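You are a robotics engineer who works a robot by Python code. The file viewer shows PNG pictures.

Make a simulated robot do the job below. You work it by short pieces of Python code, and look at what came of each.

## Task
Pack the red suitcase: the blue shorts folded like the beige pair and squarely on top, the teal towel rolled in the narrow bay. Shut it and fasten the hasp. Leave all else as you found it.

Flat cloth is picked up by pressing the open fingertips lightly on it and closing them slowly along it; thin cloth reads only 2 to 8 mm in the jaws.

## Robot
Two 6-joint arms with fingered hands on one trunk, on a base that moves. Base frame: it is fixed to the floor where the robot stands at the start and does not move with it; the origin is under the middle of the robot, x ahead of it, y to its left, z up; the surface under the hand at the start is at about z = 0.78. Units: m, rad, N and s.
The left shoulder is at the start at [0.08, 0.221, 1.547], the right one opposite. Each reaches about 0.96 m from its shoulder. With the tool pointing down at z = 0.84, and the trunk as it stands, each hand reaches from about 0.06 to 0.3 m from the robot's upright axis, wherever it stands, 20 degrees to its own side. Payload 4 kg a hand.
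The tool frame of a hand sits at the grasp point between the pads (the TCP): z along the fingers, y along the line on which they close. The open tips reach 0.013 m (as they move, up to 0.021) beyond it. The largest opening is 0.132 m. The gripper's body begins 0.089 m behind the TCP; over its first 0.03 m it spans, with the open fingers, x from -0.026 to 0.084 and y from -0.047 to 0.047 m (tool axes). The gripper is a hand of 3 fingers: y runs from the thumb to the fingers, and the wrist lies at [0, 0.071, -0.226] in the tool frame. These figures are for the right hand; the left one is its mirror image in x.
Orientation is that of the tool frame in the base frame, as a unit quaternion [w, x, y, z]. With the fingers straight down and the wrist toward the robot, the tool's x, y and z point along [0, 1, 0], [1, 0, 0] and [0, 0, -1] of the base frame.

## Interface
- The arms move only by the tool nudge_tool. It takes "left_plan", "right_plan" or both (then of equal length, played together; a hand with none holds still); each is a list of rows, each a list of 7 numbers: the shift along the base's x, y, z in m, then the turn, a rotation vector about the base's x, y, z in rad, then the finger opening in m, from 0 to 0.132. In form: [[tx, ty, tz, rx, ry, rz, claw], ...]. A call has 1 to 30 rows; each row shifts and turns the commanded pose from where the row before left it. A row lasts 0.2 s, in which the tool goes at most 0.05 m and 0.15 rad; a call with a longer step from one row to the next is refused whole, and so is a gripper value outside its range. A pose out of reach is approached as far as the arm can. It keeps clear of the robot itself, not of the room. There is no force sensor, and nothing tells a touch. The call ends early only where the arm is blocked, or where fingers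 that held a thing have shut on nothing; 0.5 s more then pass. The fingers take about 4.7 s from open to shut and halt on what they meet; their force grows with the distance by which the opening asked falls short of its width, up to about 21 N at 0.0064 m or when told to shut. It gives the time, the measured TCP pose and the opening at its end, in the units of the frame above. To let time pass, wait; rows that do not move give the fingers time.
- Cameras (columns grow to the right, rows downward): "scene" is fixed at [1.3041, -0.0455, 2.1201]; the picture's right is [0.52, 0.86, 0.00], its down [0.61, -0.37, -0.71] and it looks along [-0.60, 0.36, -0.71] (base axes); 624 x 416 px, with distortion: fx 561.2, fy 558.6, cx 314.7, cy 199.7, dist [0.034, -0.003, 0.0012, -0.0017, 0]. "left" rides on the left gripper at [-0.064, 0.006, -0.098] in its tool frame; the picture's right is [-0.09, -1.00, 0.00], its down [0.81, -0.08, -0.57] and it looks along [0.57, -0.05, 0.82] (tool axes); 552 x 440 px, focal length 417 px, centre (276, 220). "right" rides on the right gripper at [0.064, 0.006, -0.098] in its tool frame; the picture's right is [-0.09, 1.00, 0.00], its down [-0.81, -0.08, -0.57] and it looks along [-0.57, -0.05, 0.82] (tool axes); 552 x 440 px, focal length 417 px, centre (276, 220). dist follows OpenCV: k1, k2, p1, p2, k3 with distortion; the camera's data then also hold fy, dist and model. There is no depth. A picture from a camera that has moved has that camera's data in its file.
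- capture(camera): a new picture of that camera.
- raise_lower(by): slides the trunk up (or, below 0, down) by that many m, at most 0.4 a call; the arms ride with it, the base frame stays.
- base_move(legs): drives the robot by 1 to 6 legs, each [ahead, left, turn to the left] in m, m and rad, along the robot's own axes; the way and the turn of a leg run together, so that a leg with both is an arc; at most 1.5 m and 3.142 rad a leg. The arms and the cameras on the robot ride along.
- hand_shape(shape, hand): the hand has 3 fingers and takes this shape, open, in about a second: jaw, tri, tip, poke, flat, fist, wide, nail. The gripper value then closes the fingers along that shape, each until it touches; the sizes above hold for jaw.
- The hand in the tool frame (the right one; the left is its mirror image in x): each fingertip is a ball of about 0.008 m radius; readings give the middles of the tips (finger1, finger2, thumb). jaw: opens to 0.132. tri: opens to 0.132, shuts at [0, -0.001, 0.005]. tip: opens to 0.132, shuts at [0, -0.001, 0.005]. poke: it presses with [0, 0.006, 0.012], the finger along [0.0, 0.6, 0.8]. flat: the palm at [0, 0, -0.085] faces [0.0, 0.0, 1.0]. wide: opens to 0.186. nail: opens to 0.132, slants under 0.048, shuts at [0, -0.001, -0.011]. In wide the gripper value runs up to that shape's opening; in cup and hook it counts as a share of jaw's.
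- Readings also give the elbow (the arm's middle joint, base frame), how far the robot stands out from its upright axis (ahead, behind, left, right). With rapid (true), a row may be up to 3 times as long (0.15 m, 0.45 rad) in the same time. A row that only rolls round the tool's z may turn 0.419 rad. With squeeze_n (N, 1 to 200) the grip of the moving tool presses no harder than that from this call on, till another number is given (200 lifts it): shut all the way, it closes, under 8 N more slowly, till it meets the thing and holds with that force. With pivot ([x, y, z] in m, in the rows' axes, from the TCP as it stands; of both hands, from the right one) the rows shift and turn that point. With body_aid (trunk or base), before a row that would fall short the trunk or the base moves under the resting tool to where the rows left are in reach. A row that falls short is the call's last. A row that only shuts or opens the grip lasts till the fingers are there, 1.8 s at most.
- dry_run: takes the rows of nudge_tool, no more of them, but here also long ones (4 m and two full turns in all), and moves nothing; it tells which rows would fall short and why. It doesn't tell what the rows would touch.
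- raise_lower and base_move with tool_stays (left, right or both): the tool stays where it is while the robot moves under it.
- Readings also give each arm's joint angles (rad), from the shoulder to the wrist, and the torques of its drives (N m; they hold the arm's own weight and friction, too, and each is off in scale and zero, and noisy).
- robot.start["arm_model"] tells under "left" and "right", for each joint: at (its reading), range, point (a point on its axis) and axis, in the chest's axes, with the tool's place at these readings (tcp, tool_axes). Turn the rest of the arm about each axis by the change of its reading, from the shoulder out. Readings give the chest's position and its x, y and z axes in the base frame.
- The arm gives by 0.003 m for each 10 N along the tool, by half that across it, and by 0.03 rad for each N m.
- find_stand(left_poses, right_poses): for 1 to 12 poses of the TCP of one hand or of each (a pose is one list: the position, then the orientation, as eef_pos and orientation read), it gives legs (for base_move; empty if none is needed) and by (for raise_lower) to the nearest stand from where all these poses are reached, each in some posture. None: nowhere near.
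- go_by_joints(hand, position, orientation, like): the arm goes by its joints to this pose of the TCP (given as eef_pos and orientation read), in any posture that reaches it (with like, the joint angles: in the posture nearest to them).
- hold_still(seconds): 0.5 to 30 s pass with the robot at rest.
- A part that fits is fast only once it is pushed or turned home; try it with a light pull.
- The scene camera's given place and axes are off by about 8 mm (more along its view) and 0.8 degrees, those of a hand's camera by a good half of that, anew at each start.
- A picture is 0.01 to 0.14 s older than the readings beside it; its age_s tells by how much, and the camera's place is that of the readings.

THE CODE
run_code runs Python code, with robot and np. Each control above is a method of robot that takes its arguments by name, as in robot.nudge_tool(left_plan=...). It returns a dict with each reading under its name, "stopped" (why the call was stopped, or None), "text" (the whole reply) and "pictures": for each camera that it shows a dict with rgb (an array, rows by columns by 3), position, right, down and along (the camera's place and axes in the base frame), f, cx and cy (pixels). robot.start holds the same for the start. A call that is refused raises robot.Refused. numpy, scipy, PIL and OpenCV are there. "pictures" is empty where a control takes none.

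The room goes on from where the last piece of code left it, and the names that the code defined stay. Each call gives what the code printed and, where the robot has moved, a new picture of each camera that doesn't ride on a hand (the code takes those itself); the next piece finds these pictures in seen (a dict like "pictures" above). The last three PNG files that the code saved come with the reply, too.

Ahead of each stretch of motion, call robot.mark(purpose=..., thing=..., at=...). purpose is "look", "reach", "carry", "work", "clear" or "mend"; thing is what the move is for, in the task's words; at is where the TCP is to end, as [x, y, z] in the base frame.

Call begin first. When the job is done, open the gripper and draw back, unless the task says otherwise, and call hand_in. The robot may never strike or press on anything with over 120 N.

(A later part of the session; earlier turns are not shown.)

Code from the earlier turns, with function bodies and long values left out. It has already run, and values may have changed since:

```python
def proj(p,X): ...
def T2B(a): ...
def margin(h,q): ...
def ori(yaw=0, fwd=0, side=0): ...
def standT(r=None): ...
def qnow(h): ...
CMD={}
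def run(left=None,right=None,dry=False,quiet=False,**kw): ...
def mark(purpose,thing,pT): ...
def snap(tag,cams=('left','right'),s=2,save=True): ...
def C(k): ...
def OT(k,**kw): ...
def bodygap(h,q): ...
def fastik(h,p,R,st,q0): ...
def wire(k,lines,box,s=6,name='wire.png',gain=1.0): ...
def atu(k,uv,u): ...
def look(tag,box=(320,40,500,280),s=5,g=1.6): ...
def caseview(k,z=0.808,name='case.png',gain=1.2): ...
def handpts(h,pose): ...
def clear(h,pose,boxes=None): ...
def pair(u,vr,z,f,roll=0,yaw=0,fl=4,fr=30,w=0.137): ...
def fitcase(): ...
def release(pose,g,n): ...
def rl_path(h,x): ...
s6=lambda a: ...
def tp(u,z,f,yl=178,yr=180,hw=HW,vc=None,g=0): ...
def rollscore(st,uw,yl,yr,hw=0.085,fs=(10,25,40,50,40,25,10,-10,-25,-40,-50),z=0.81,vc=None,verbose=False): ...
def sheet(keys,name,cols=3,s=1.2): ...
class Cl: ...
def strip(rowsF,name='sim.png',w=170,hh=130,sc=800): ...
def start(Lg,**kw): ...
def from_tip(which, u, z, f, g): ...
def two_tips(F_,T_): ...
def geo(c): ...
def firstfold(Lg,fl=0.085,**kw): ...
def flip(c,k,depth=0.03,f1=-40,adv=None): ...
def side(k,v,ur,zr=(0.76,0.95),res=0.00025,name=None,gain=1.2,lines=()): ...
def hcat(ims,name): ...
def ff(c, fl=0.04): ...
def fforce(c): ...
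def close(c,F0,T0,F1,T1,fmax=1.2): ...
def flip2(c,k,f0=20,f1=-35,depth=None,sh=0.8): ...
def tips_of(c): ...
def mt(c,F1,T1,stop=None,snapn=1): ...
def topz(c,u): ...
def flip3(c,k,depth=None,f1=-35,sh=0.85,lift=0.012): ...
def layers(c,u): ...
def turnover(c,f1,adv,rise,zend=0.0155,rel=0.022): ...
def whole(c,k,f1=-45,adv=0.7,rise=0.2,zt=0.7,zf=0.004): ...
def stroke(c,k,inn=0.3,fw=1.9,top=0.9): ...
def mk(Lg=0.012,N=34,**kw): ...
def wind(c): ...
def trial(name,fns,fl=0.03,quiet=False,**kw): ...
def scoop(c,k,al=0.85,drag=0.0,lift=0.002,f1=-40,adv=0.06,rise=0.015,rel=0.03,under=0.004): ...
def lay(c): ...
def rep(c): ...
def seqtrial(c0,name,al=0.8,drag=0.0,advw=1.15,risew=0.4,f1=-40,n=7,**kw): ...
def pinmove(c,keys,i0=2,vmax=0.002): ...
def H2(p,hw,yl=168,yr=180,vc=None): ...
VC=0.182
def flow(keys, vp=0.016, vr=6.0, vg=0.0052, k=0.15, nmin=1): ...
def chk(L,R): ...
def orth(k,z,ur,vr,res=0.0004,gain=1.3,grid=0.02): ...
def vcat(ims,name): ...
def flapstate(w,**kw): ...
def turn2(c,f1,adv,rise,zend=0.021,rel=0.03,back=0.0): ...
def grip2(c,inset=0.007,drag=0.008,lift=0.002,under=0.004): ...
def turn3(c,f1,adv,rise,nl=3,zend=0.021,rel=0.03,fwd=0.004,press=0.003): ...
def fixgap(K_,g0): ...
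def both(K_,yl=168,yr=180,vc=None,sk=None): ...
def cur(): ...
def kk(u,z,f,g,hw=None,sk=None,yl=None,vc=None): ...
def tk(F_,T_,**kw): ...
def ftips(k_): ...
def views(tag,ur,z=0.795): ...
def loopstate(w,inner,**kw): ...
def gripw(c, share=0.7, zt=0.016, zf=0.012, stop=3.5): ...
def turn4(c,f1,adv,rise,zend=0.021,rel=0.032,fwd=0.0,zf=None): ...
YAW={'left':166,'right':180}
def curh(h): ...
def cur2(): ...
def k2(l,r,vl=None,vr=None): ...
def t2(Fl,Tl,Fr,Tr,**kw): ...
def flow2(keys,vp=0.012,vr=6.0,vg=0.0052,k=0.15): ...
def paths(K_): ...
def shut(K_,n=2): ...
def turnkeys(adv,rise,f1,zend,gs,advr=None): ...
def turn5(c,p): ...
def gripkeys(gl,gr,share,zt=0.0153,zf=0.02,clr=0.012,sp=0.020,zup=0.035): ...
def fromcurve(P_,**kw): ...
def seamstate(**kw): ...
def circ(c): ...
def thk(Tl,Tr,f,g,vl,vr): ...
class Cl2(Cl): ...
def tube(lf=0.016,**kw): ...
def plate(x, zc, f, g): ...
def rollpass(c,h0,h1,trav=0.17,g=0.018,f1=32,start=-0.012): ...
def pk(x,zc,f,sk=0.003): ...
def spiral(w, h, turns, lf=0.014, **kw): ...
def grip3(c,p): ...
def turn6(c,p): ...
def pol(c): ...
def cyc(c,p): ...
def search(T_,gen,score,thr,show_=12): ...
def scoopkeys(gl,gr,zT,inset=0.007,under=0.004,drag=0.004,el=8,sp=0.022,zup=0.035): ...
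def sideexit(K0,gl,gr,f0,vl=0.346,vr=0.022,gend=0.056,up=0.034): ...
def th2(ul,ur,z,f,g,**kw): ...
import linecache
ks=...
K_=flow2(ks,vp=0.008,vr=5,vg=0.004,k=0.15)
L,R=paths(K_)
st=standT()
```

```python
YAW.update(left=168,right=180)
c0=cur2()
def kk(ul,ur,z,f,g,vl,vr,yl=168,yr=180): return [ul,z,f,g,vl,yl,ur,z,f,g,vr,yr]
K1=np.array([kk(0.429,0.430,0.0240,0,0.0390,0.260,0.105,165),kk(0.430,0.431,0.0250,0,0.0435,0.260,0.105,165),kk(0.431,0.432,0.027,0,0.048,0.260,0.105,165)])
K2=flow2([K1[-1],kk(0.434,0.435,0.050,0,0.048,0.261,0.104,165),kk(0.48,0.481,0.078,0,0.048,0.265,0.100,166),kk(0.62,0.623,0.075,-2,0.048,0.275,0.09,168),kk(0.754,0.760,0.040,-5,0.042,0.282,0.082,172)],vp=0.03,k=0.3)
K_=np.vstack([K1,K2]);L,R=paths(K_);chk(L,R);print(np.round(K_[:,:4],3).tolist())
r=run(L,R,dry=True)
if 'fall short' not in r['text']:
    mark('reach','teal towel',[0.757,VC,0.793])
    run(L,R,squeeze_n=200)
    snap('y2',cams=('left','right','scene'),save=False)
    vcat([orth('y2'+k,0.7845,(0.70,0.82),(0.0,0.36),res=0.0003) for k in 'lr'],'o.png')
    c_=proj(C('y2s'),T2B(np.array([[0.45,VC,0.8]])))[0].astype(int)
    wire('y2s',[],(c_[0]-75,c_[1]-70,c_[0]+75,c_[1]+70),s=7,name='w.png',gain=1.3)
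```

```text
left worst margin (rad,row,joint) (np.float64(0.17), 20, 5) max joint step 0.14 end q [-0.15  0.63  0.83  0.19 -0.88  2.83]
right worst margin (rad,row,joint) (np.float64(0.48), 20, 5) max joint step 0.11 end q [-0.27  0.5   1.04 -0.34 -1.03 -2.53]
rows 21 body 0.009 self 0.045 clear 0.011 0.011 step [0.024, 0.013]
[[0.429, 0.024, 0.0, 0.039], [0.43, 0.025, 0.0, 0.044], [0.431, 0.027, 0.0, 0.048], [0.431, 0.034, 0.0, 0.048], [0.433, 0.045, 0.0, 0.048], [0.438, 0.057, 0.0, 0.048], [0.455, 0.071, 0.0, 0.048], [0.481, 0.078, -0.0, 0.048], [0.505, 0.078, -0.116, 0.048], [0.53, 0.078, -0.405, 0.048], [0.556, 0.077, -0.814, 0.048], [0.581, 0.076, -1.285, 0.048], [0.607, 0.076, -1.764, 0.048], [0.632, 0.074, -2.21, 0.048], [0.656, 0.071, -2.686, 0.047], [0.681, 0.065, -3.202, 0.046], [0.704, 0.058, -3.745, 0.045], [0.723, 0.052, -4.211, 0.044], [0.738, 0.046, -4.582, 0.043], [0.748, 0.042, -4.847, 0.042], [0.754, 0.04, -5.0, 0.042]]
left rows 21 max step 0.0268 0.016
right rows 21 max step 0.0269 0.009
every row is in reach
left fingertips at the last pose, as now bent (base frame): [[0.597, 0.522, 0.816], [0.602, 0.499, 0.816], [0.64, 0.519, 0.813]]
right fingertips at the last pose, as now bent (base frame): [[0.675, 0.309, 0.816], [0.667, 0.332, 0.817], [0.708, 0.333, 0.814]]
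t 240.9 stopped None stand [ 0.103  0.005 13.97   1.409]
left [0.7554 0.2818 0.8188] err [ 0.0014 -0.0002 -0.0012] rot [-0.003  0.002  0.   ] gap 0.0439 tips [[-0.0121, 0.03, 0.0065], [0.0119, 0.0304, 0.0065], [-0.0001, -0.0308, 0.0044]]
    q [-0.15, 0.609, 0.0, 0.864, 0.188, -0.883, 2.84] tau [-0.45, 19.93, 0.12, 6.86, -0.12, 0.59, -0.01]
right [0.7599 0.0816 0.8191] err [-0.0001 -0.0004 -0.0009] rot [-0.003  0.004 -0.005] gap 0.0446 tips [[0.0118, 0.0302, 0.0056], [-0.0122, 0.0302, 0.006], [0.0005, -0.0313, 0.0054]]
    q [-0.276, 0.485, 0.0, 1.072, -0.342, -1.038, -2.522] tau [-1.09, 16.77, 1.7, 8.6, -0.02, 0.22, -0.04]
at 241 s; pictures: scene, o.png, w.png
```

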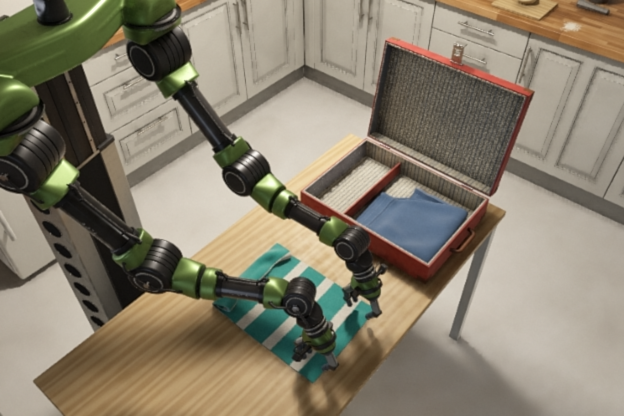

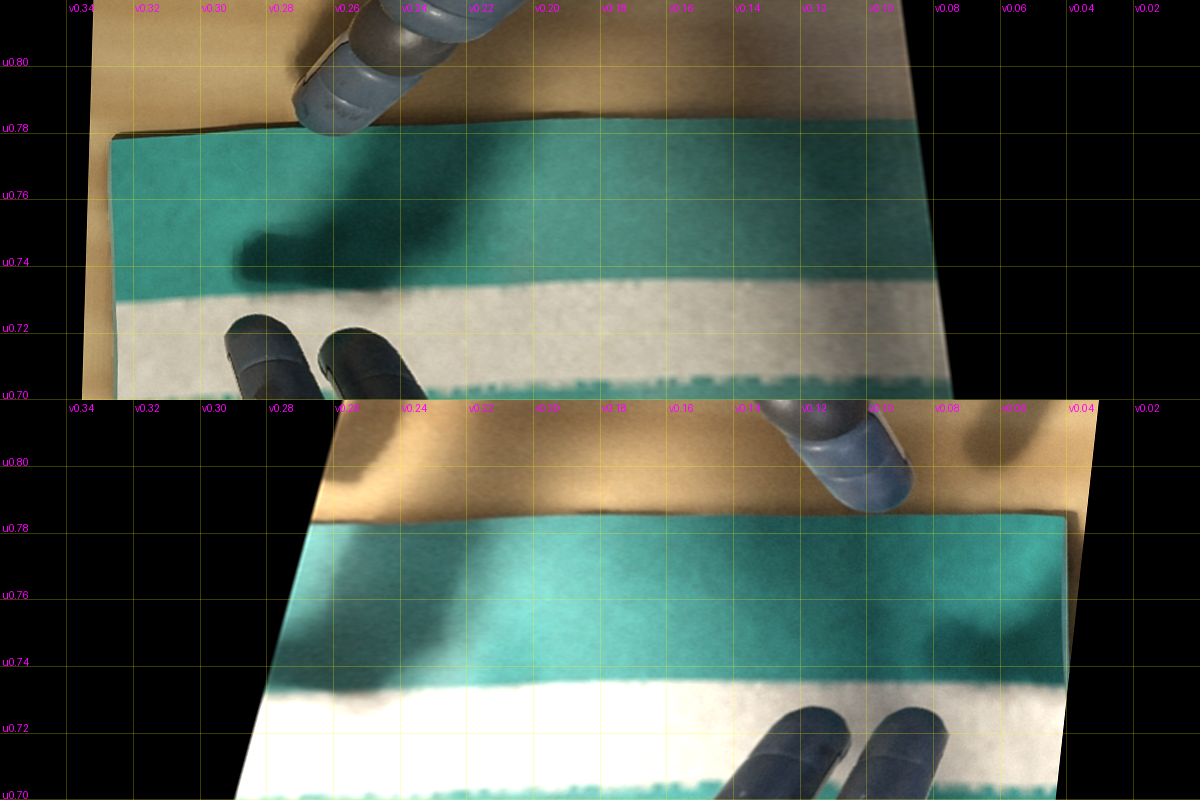

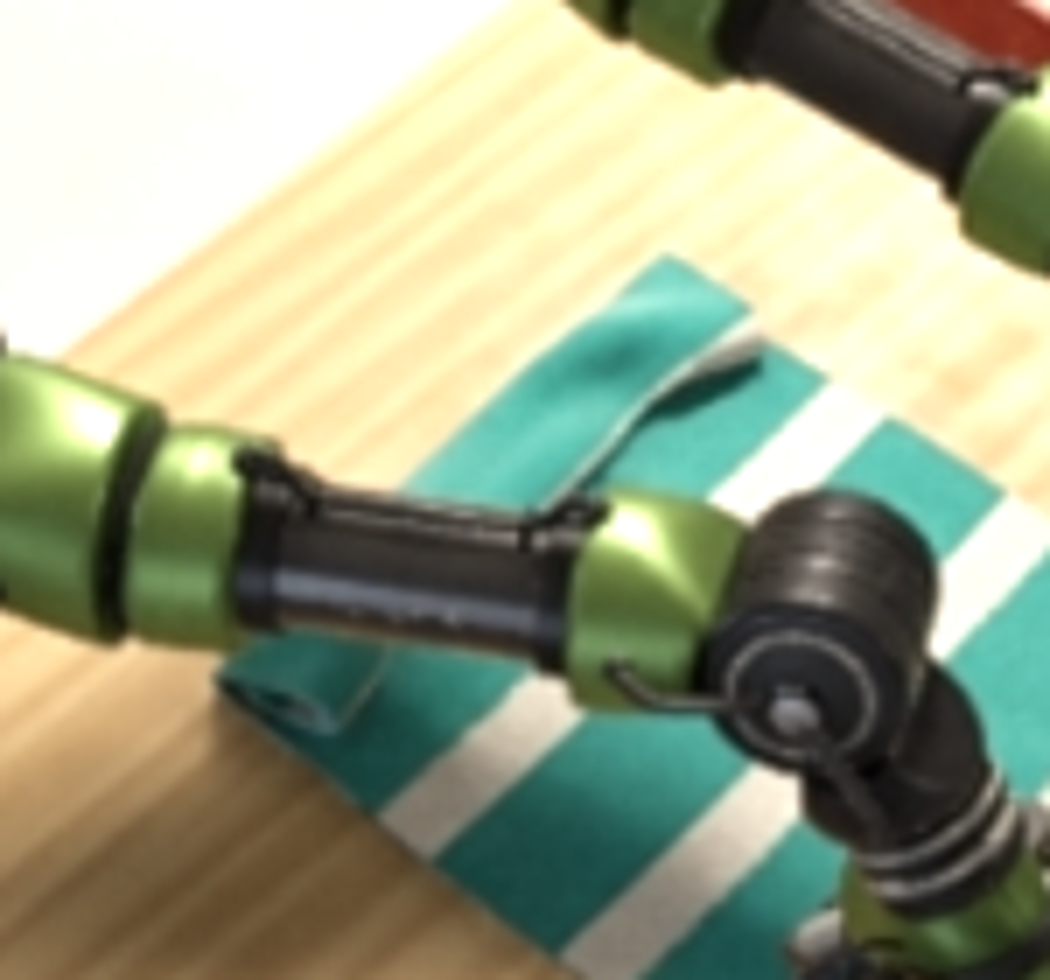

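```python
def edgepinch(ul,ur,vl,vr,yl,yr,g0=0.044,z=0.0142,f=-5,n=9,sh=0.45):
    a=kk(ul,ur,z,f,g0,vl,vr,yl,yr);K1=flow2([cur2(),a],vp=0.008,k=0.3);K2=[]
    for i in range(n):
        g=g0*(1-(i+1)/n);d=sh*(g0-max(g,0.008));K2.append(kk(ul+d,ur+d,z,f,g,vl,vr,yl,yr))
    return np.vstack([K1,K2,K2[-1],K2[-1]])
K_=edgepinch(0.760,0.7655,0.283,0.084,173,180,g0=CMD['left'][2]);L,R=paths(K_);chk(L,R);print(np.round(K_[:,:4],4).tolist())
r=run(L,R,dry=True)
if 'fall short' not in r['text']:
    run(L,R)
    snap('y3',cams=('left','right','scene'),save=False);sheet(['y3l','y3r'],'a.png',cols=2,s=1.5)
```

```text
left worst margin (rad,row,joint) (np.float64(0.16), 0, 5) max joint step 0.05 end q [-0.15  0.79  0.45  0.21 -0.66  2.8 ]
right worst margin (rad,row,joint) (np.float64(0.48), 0, 5) max joint step 0.04 end q [-0.26  0.59  0.82 -0.36 -0.9  -2.49]
rows 16 body 0.139 self 0.069 clear -0.001 -0.001 step [0.007, 0.004]
[[0.7547, 0.0369, -5.0, 0.044], [0.7562, 0.0304, -5.0, 0.044], [0.7578, 0.0238, -5.0, 0.044], [0.7593, 0.0173, -5.0, 0.044], [0.76, 0.0142, -5.0, 0.044], [0.7622, 0.0142, -5.0, 0.0392], [0.7644, 0.0142, -5.0, 0.0343], [0.7666, 0.0142, -5.0, 0.0294], [0.7688, 0.0142, -5.0, 0.0245], [0.771, 0.0142, -5.0, 0.0196], [0.7732, 0.0142, -5.0, 0.0147], [0.7754, 0.0142, -5.0, 0.0098], [0.7762, 0.0142, -5.0, 0.0049], [0.7762, 0.0142, -5.0, 0.0], [0.7762, 0.0142, -5.0, 0.0], [0.7762, 0.0142, -5.0, 0.0]]
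left rows 16 max step 0.0067 0.004
right rows 16 max step 0.0067 0.0
every row is in reach
left fingertips at the last pose, as now bent (base frame): [[0.609, 0.528, 0.79], [0.614, 0.505, 0.79], [0.671, 0.529, 0.786]]
right fingertips at the last pose, as now bent (base frame): [[0.686, 0.315, 0.791], [0.678, 0.338, 0.79], [0.739, 0.346, 0.787]]
t 245.1 stopped None stand [ 0.101  0.004 13.975  1.409]
left [0.779  0.283  0.7936] err [ 0.0028 -0.     -0.0006] rot [-0.006  0.006  0.001] gap 0.0106 tips [[-0.0116, 0.0079, 0.0027], [0.0124, 0.0092, 0.0037], [0.0, -0.0059, 0.0002]]
    q [-0.154, 0.824, 0.0, 0.386, 0.227, -0.627, 2.791] tau [-0.4, 21.45, -0.13, 5.36, -0.07, 0.73, -0.04]
right [0.7821 0.0844 0.7955] err [0.0003 0.0004 0.0013] rot [-0.001  0.003 -0.004] gap 0.0092 tips [[0.0125, 0.0082, 0.0035], [-0.0118, 0.0088, 0.0039], [-0.0006, -0.0067, 0.0004]]
    q [-0.26, 0.588, 0.0, 0.829, -0.365, -0.902, -2.482] tau [-0.35, 15.78, 1.7, 6.85, -0.13, 0.31, -0.13]
at 245 s; pictures: scene, a.png
```

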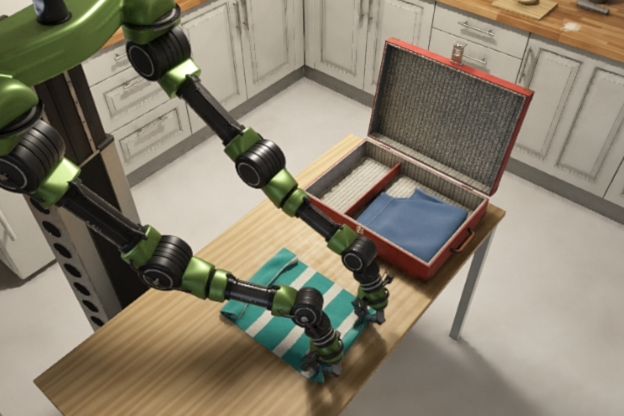

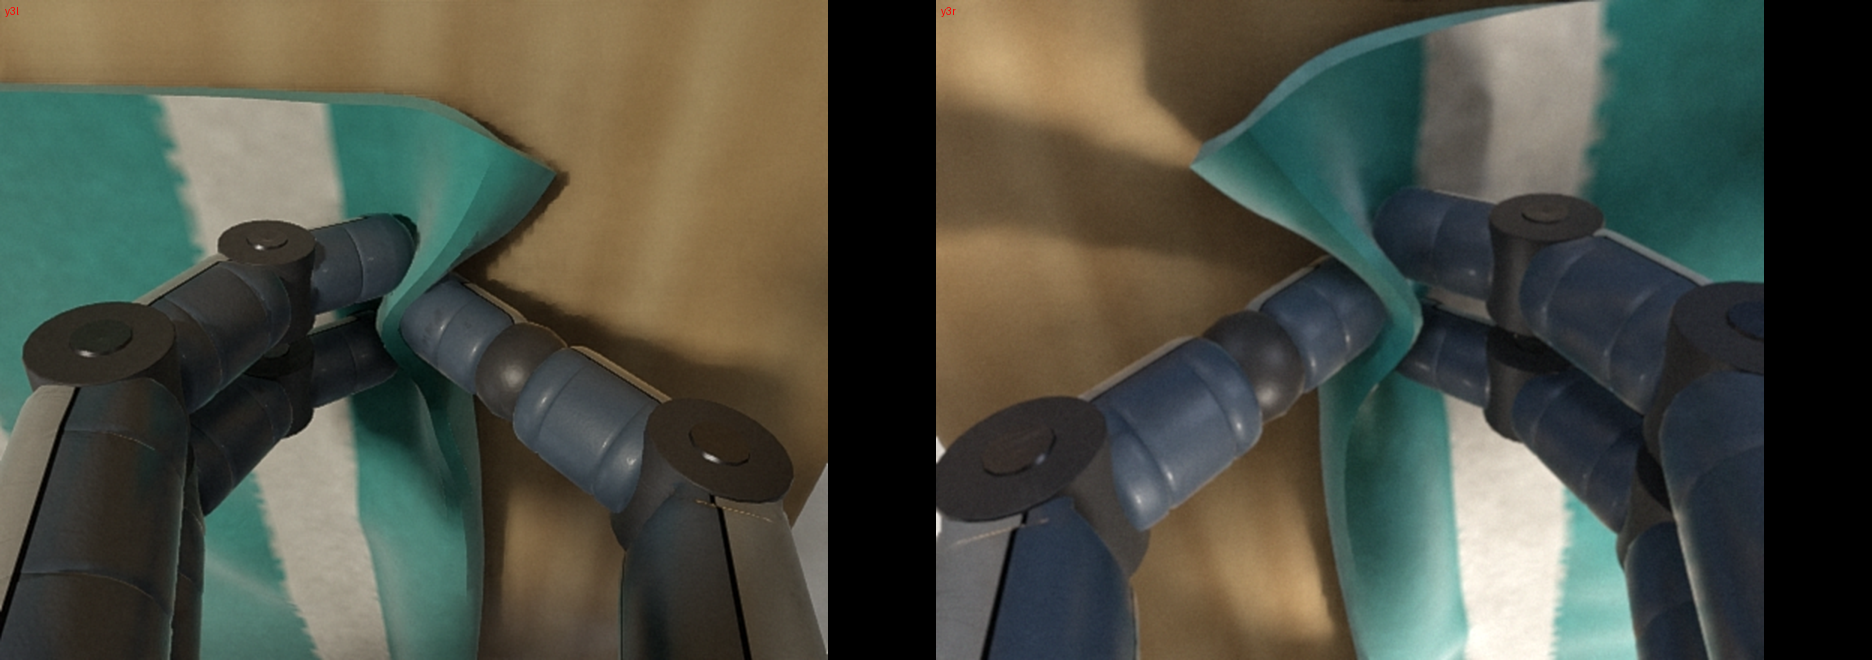

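```python
def pk2(u,z,f,yl=168,sk=-0.004,vl=0.284,vr=0.083,g=0): return kk(u+sk,u,z,f,g,vl,vr,yl,180)
ks=[cur2(),pk2(0.800,0.030,2,172),pk2(0.836,0.062,12,170),pk2(0.795,0.110,11,168),pk2(0.705,0.180,10,166),pk2(0.610,0.258,12,165),pk2(0.555,0.288,14,165)]
K_=flow2(ks,vp=0.020,k=0.15);L,R=paths(K_);chk(L,R);print(np.round(K_[:,6:9],3).tolist())
r=run(L,R,dry=True)
if 'fall short' not in r['text']:
    mark('work','teal towel',[0.30,VC,0.81])
    run(L,R)
    snap('y4',cams=('left','right','scene'),save=False);sheet(['y4l','y4r'],'a.png',cols=2,s=1.5)
    c_=proj(C('y4s'),T2B(np.array([[0.54,VC,0.9]])))[0].astype(int)
    wire('y4s',[],(c_[0]-90,c_[1]-90,c_[0]+90,c_[1]+90),s=6,name='w.png',gain=1.3)
```

```text
left worst margin (rad,row,joint) (np.float64(0.2), 25, 2) max joint step 0.15 end q [-0.03  0.07  2.36  0.33 -1.55  2.8 ]
right worst margin (rad,row,joint) (np.float64(0.28), 25, 2) max joint step 0.11 end q [-0.69  0.13  2.28 -0.71 -1.69 -2.57]
rows 26 body 0.004 self 0.07 clear 0.004 0.004 step [0.017, 0.084]
[[0.785, 0.017, -3.447], [0.793, 0.024, -0.591], [0.804, 0.033, 3.217], [0.822, 0.045, 8.329], [0.835, 0.058, 11.751], [0.833, 0.072, 11.915], [0.821, 0.086, 11.586], [0.805, 0.101, 11.195], [0.79, 0.114, 10.926], [0.776, 0.126, 10.699], [0.762, 0.138, 10.477], [0.746, 0.149, 10.278], [0.731, 0.16, 10.121], [0.716, 0.172, 10.023], [0.701, 0.183, 10.005], [0.687, 0.195, 10.113], [0.672, 0.208, 10.339], [0.658, 0.22, 10.656], [0.644, 0.233, 11.038], [0.629, 0.244, 11.456], [0.614, 0.255, 11.886], [0.598, 0.265, 12.345], [0.582, 0.274, 12.923], [0.569, 0.281, 13.439], [0.56, 0.286, 13.806], [0.555, 0.288, 14.0]]
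left rows 26 max step 0.0219 0.09
right rows 26 max step 0.0218 0.089
every row is in reach
left fingertips at the last pose, as now bent (base frame): [[0.42, 0.461, 1.063], [0.421, 0.437, 1.061], [0.434, 0.45, 1.068]]
right fingertips at the last pose, as now bent (base frame): [[0.494, 0.247, 1.061], [0.485, 0.269, 1.061], [0.503, 0.263, 1.069]]
t 250.8 stopped None stand [ 0.101  0.005 13.97   1.409]
left [0.5523 0.284  1.0671] err [ 0.0013 -0.     -0.0009] rot [-0.003  0.005  0.002] gap 0.0086 tips [[-0.0121, 0.0069, 0.0027], [0.0119, 0.0061, 0.0026], [-0.0001, -0.0073, 0.0011]]
    q [-0.038, 0.063, 0.0, 2.363, 0.328, -1.538, 2.8] tau [0.36, 8.93, 0.19, 5.78, 0.15, 0.76, -0.08]
right [0.5547 0.0831 1.0673] err [-0.0003  0.0001 -0.0007] rot [-0.003  0.003 -0.002] gap 0.0083 tips [[0.012, 0.0076, 0.0028], [-0.0122, 0.0081, 0.0043], [0.0006, -0.0069, 0.0015]]
    q [-0.696, 0.12, 0.0, 2.286, -0.721, -1.691, -2.567] tau [-1.39, 8.4, 1.76, 7.24, -0.24, 0.31, -0.12]
at 251 s; pictures: scene, a.png, w.png
```

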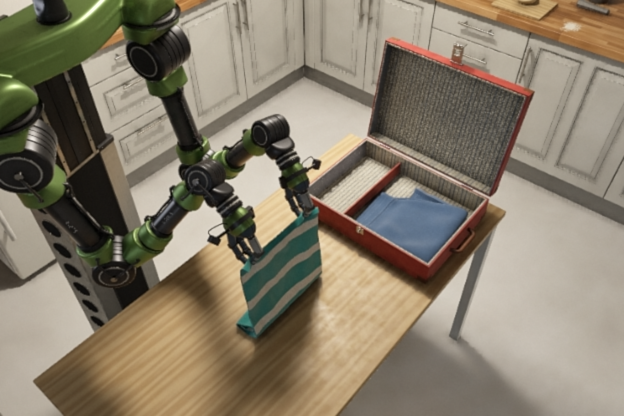

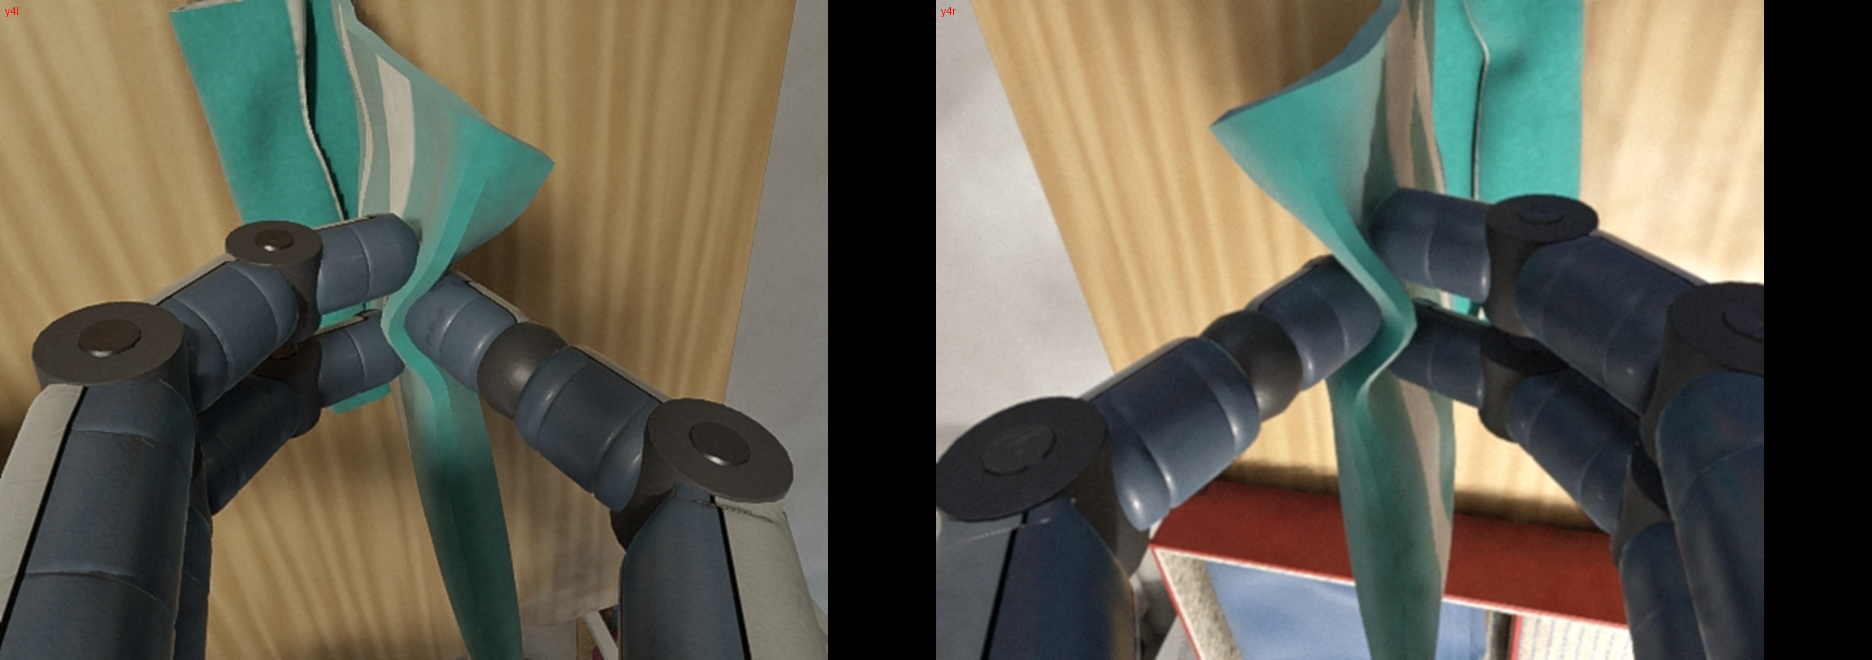

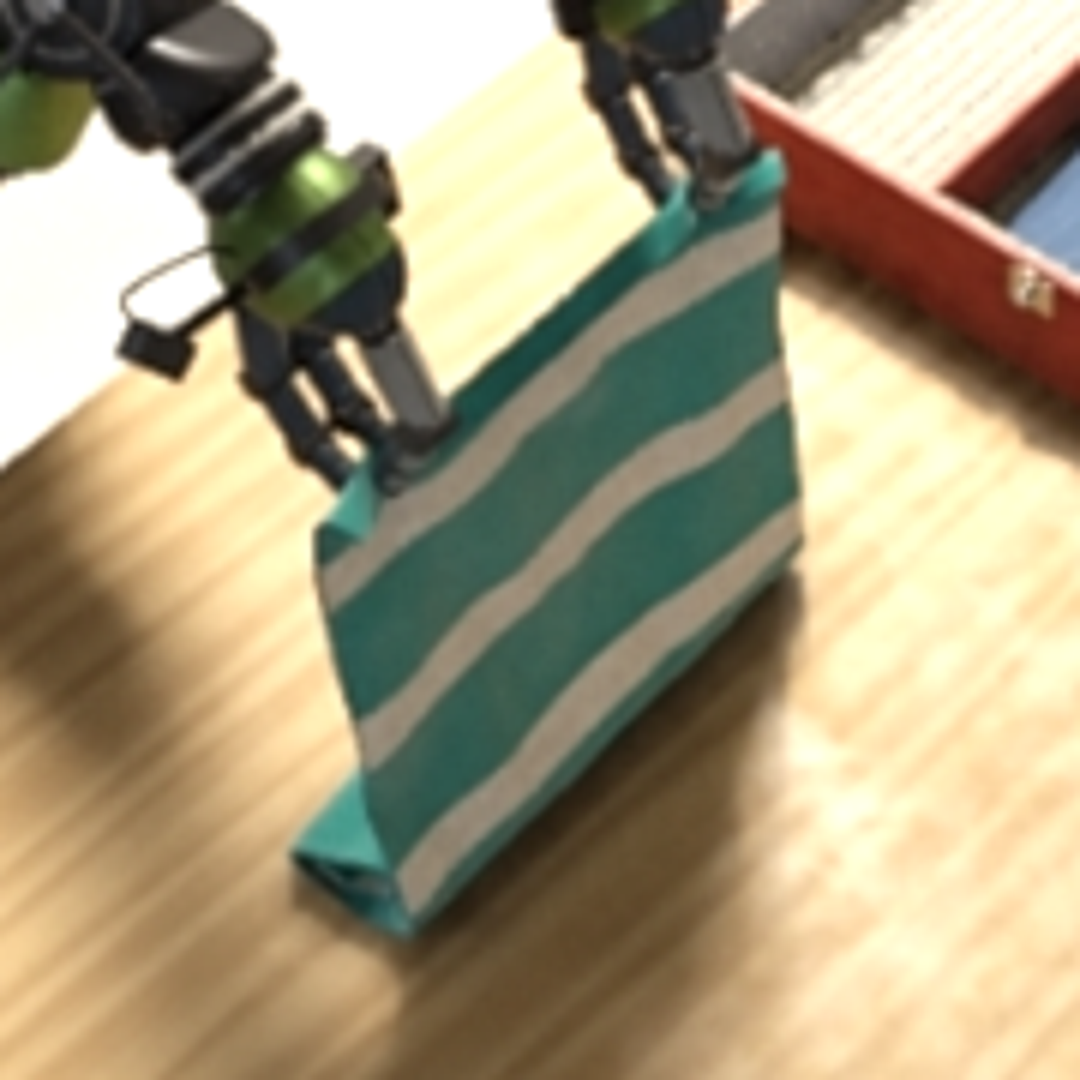

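```python
hcat([orth('y4'+k,0.795,(0.42,0.62),(0.0,0.36),res=0.0004) for k in 'lr'],'o.png')
side('y4s',0.041,(0.42,0.66),(0.76,1.10),res=0.0004,name='a.png',gain=1.4)
```

```text
at 251 s; pictures: o.png, a.png
```

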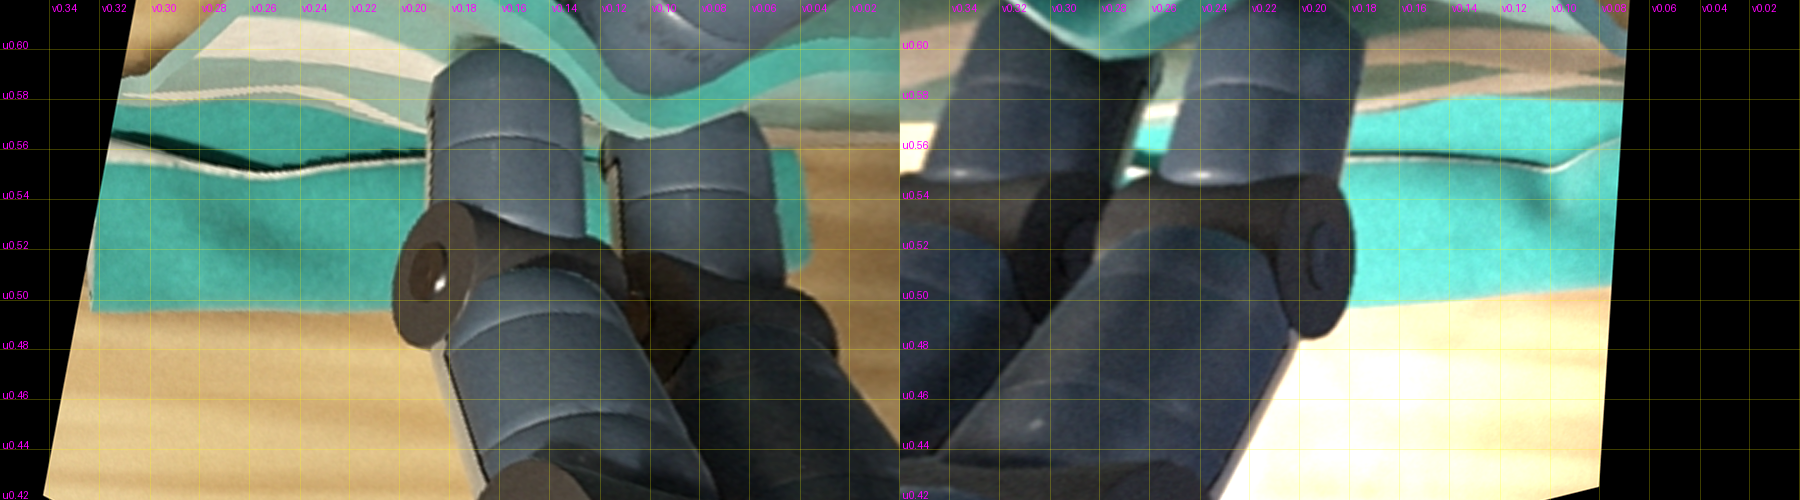

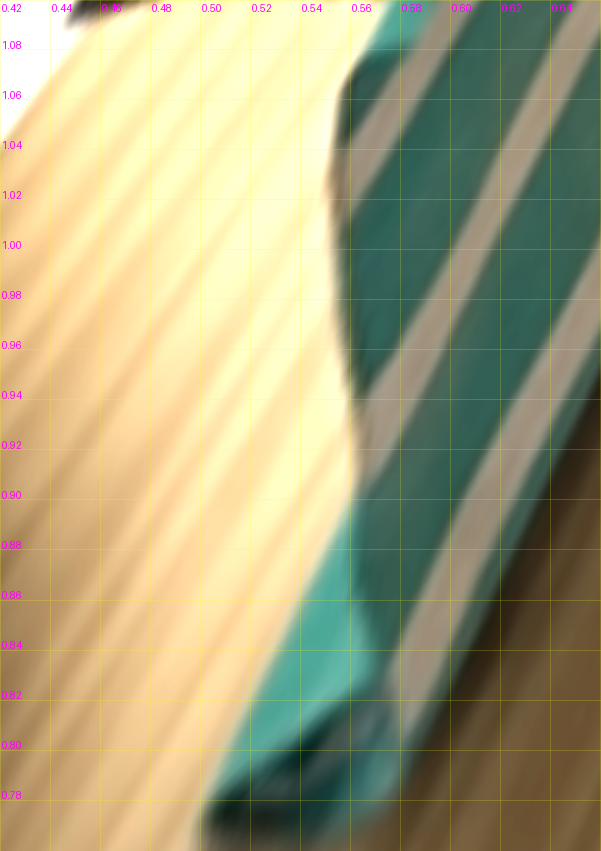

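```python
ks=[cur2(),pk2(0.517,0.284,12,165),pk2(0.475,0.243,7,165),pk2(0.435,0.19,0,165),pk2(0.395,0.138,-7,165),pk2(0.345,0.080,-15,165),pk2(0.312,0.040,-20,165)]
K_=flow2(ks,vp=0.017,k=0.15);L,R=paths(K_);chk(L,R);print(np.round(K_[:,6:9],3).tolist())
r=run(L,R,dry=True)
if 'fall short' not in r['text']:
    run(L,R)
    snap('y5',cams=('left','right','scene'),save=False);sheet(['y5l','y5r'],'a.png',cols=2,s=1.5)
    c_=proj(C('y5s'),T2B(np.array([[0.48,VC,0.8]])))[0].astype(int)
    wire('y5s',[],(c_[0]-80,c_[1]-80,c_[0]+80,c_[1]+80),s=7,name='w.png',gain=1.3)
    OT('y5s',z=0.795,ur=(0.24,0.64),vr=(-0.02,0.40),res=0.0005,name='o.png',grid=0.02,gain=1.2)
```

```text
left worst margin (rad,row,joint) (np.float64(0.1), 5, 2) max joint step 0.04 end q [ 0.07 -0.46  2.15  0.26 -1.43  2.59]
right worst margin (rad,row,joint) (np.float64(0.22), 9, 4) max joint step 0.04 end q [-0.99 -0.24  1.99 -0.33 -1.63 -1.94]
rows 25 body -0.004 self 0.079 clear 0.024 0.024 step [0.014, 0.029]
[[0.55, 0.288, 13.813], [0.541, 0.287, 13.409], [0.528, 0.286, 12.713], [0.513, 0.283, 11.718], [0.501, 0.275, 10.499], [0.49, 0.262, 9.096], [0.479, 0.248, 7.6], [0.469, 0.236, 6.063], [0.459, 0.223, 4.407], [0.45, 0.21, 2.675], [0.44, 0.197, 0.929], [0.431, 0.184, -0.782], [0.421, 0.171, -2.494], [0.411, 0.159, -4.211], [0.401, 0.146, -5.921], [0.391, 0.133, -7.618], [0.381, 0.121, -9.317], [0.37, 0.109, -11.012], [0.36, 0.097, -12.688], [0.349, 0.085, -14.332], [0.339, 0.073, -15.933], [0.329, 0.06, -17.495], [0.32, 0.05, -18.746], [0.315, 0.044, -19.576], [0.312, 0.04, -20.0]]
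left rows 25 max step 0.0174 0.03
right rows 25 max step 0.0174 0.03
every row is in reach
left fingertips at the last pose, as now bent (base frame): [[0.19, 0.381, 0.818], [0.192, 0.357, 0.82], [0.205, 0.37, 0.816]]
right fingertips at the last pose, as now bent (base frame): [[0.263, 0.166, 0.819], [0.255, 0.189, 0.818], [0.273, 0.183, 0.816]]
t 257.4 stopped None stand [ 0.099  0.004 13.97   1.409]
left [0.309  0.2835 0.8195] err [ 0.001  -0.0005 -0.0005] rot [-0.005  0.005  0.004] gap 0.0083 tips [[-0.0121, 0.0069, 0.0027], [0.0117, 0.0078, 0.0034], [-0.0001, -0.0073, 0.0011]]
    q [0.073, -0.464, 0.0, 2.14, 0.267, -1.419, 2.592] tau [-0.7, 0.93, 0.26, 6.72, -0.12, 0.3, 0.02]
right [0.3114 0.0827 0.8203] err [-0.0006 -0.0003  0.0003] rot [-0.005 -0.002 -0.002] gap 0.0079 tips [[0.012, 0.0076, 0.0028], [-0.0122, 0.0081, 0.0043], [0.0003, -0.0059, 0.0016]]
    q [-1.005, -0.244, 0.0, 1.984, -0.335, -1.627, -1.93] tau [-1.4, 1.54, 1.66, 8.21, 0.08, -0.21, -0.08]
at 257 s; pictures: scene, a.png, w.png, o.png
```

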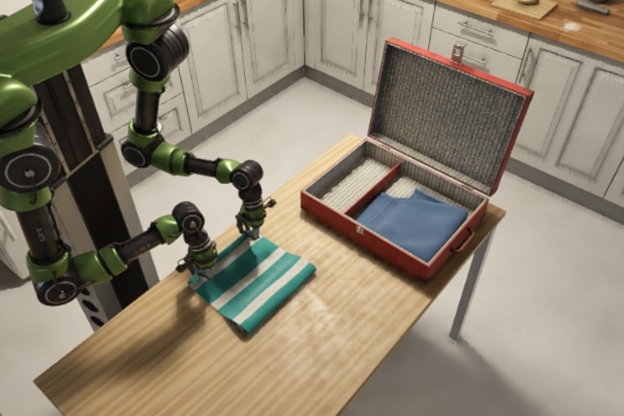

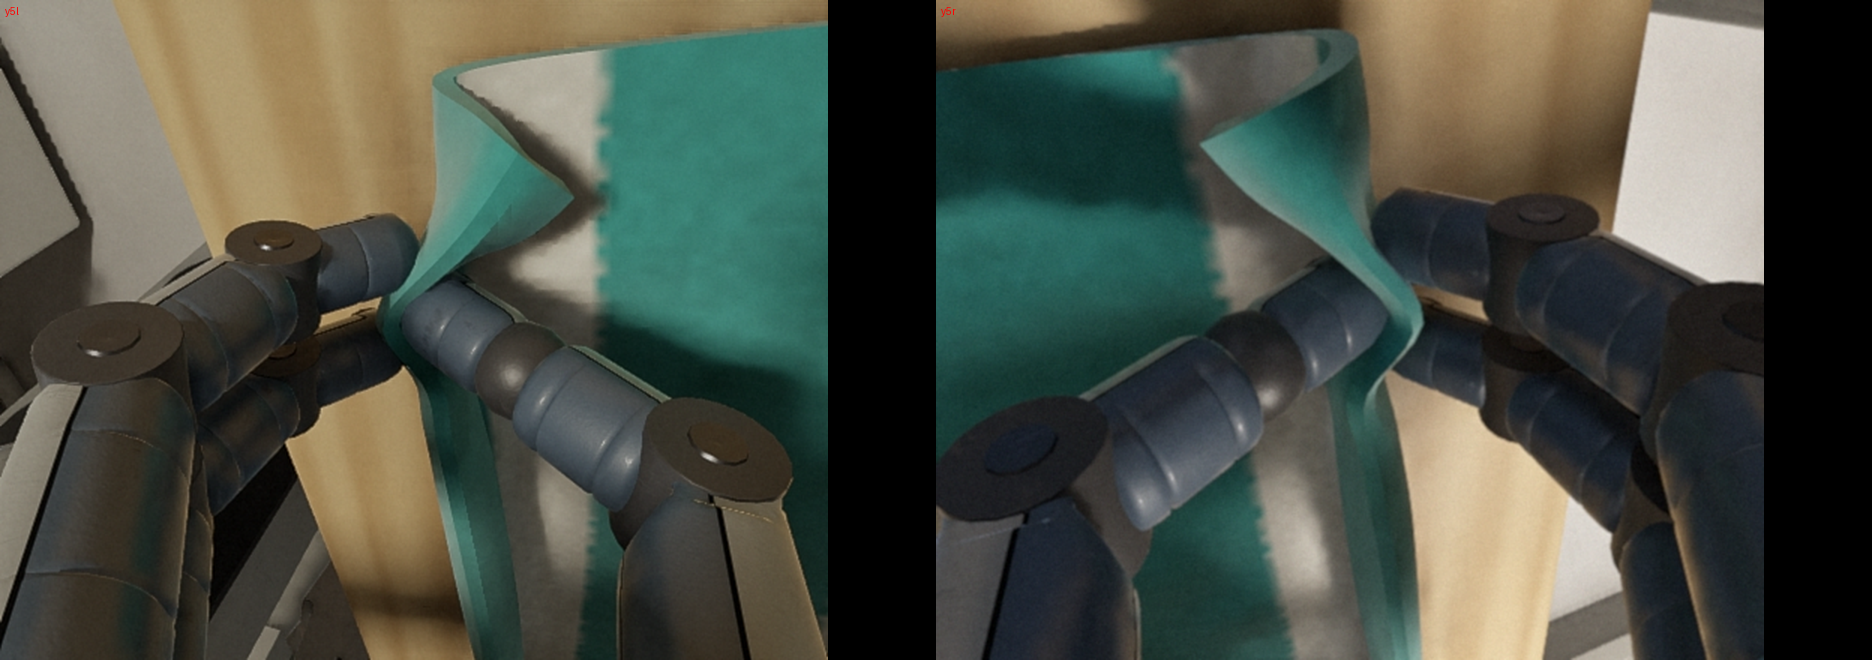

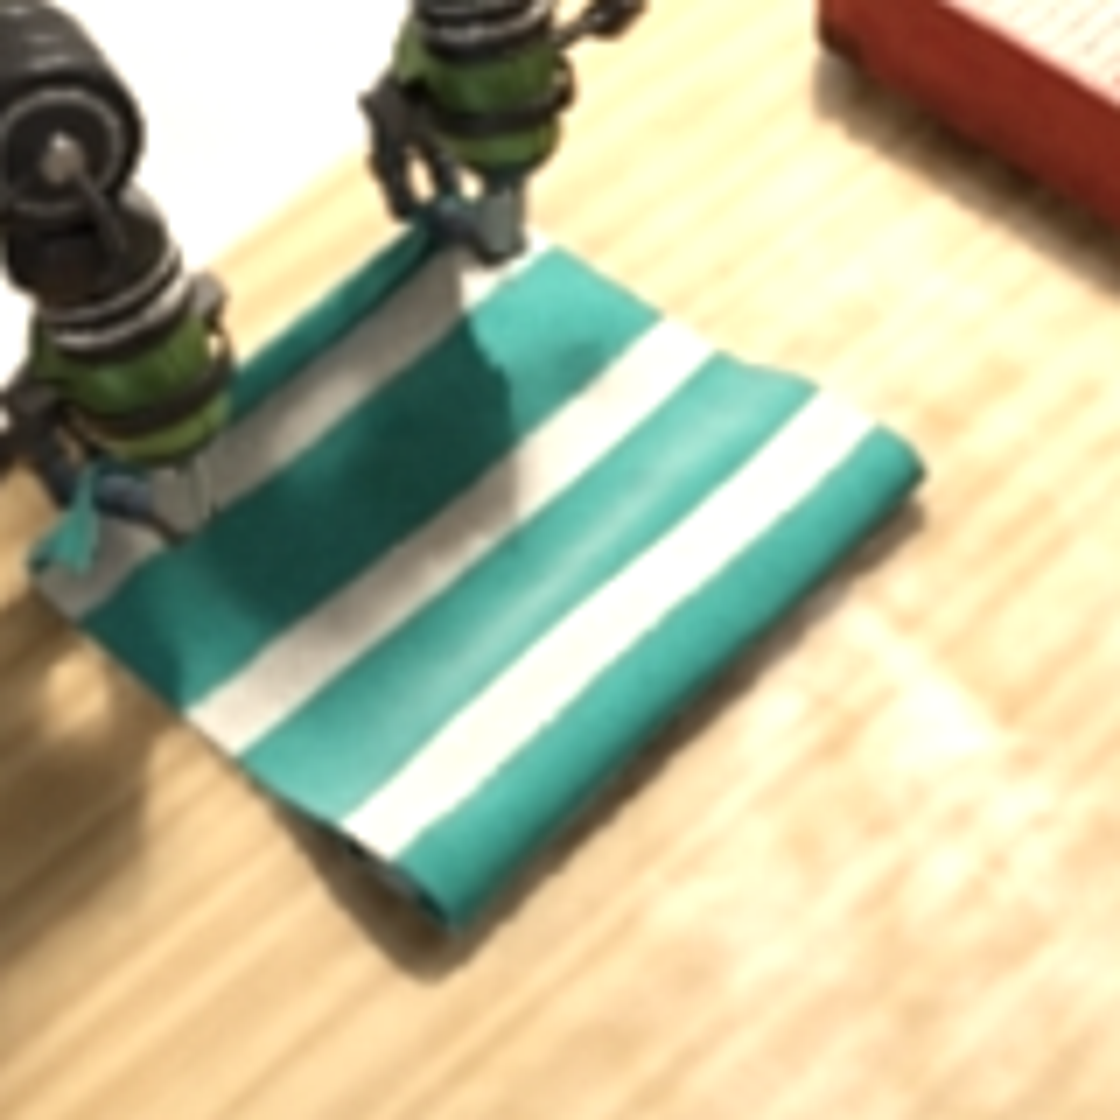

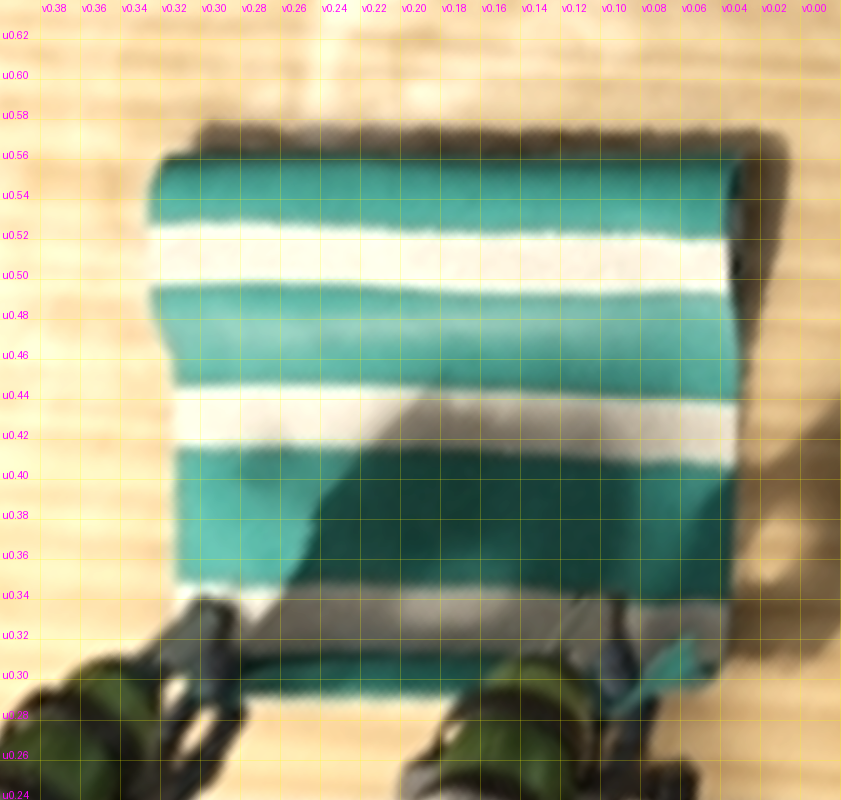

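```python
K0=np.array([pk2(0.306,0.035,-20,165),pk2(0.299,0.030,-20,165),pk2(0.296,0.029,-20,165,g=0.0135),pk2(0.295,0.030,-20,165,g=0.019),pk2(0.294,0.034,-20,165,g=0.0245)])
K2=flow2([K0[-1],pk2(0.296,0.055,-20,165,g=0.035),pk2(0.33,0.085,-16,165,g=0.048,vl=0.28,vr=0.087),pk2(0.43,0.09,-8,165,g=0.068,vl=0.27,vr=0.098,sk=-0.002),pk2(0.512,0.072,-1,165,g=0.082,vl=0.26,vr=0.107,sk=0),pk2(0.526,0.052,0,165,g=0.086,vl=0.259,vr=0.108,sk=0)],vp=0.026,k=0.2)
K_=np.vstack([K0,K2]);L,R=paths(K_);chk(L,R);print(np.round(K_[:,6:10],3).tolist())
r=run(L,R,dry=True)
if 'fall short' not in r['text']:
    mark('reach','teal towel',[0.527,VC,0.80])
    run(L,R)
    views('y6',(0.44,0.60),z=0.80)
```

```text
left worst margin (rad,row,joint) (np.float64(0.26), 17, 5) max joint step 0.06 end q [-0.12 -0.11  1.87  0.27 -1.12  2.72]
right worst margin (rad,row,joint) (np.float64(0.28), 10, 4) max joint step 0.06 end q [-0.68 -0.01  1.77 -0.55 -1.33 -2.21]
rows 21 body 0.012 self 0.037 clear 0.011 0.011 step [0.026, 0.036]
[[0.306, 0.035, -20.0, 0.0], [0.299, 0.03, -20.0, 0.0], [0.296, 0.029, -20.0, 0.014], [0.295, 0.03, -20.0, 0.019], [0.294, 0.034, -20.0, 0.024], [0.294, 0.037, -20.0, 0.026], [0.294, 0.043, -20.0, 0.029], [0.295, 0.052, -20.0, 0.033], [0.3, 0.063, -19.573, 0.038], [0.313, 0.077, -17.917, 0.043], [0.33, 0.085, -16.018, 0.048], [0.349, 0.087, -14.282, 0.053], [0.373, 0.089, -12.407, 0.058], [0.399, 0.09, -10.459, 0.062], [0.424, 0.09, -8.504, 0.067], [0.448, 0.089, -6.487, 0.071], [0.473, 0.085, -4.308, 0.075], [0.496, 0.079, -2.301, 0.079], [0.513, 0.071, -0.894, 0.082], [0.522, 0.059, -0.255, 0.085], [0.526, 0.052, 0.0, 0.086]]
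left rows 21 max step 0.0265 0.038
right rows 21 max step 0.026 0.038
every row is in reach
left fingertips at the last pose, as now bent (base frame): [[0.404, 0.429, 0.828], [0.405, 0.405, 0.827], [0.419, 0.418, 0.83]]
right fingertips at the last pose, as now bent (base frame): [[0.457, 0.261, 0.828], [0.449, 0.283, 0.827], [0.466, 0.276, 0.83]]
t 262.2 stopped None stand [ 0.1    0.004 13.97   1.409]
left [0.527  0.2588 0.8311] err [ 0.001  -0.0002 -0.0009] rot [-0.004  0.003  0.002] gap 0.0874 tips [[-0.0124, 0.0504, 0.0049], [0.0118, 0.0514, 0.0048], [0.0001, -0.0513, 0.0054]]
    q [-0.126, -0.115, 0.0, 1.871, 0.271, -1.108, 2.724] tau [-0.84, 6.59, 0.41, 7.54, 0.22, 0.77, 0.02]
right [0.5252 0.1074 0.8316] err [-0.0008 -0.0006 -0.0004] rot [-0.003 -0.002 -0.001] gap 0.0874 tips [[0.0114, 0.0501, 0.0051], [-0.0118, 0.0511, 0.0066], [-0.0007, -0.0527, 0.0038]]
    q [-0.686, -0.021, 0.0, 1.773, -0.565, -1.328, -2.192] tau [-0.88, 6.66, 1.77, 8.16, -0.21, 0.16, -0.06]
at 262 s; pictures: scene, w.png, a.png, o.png
```

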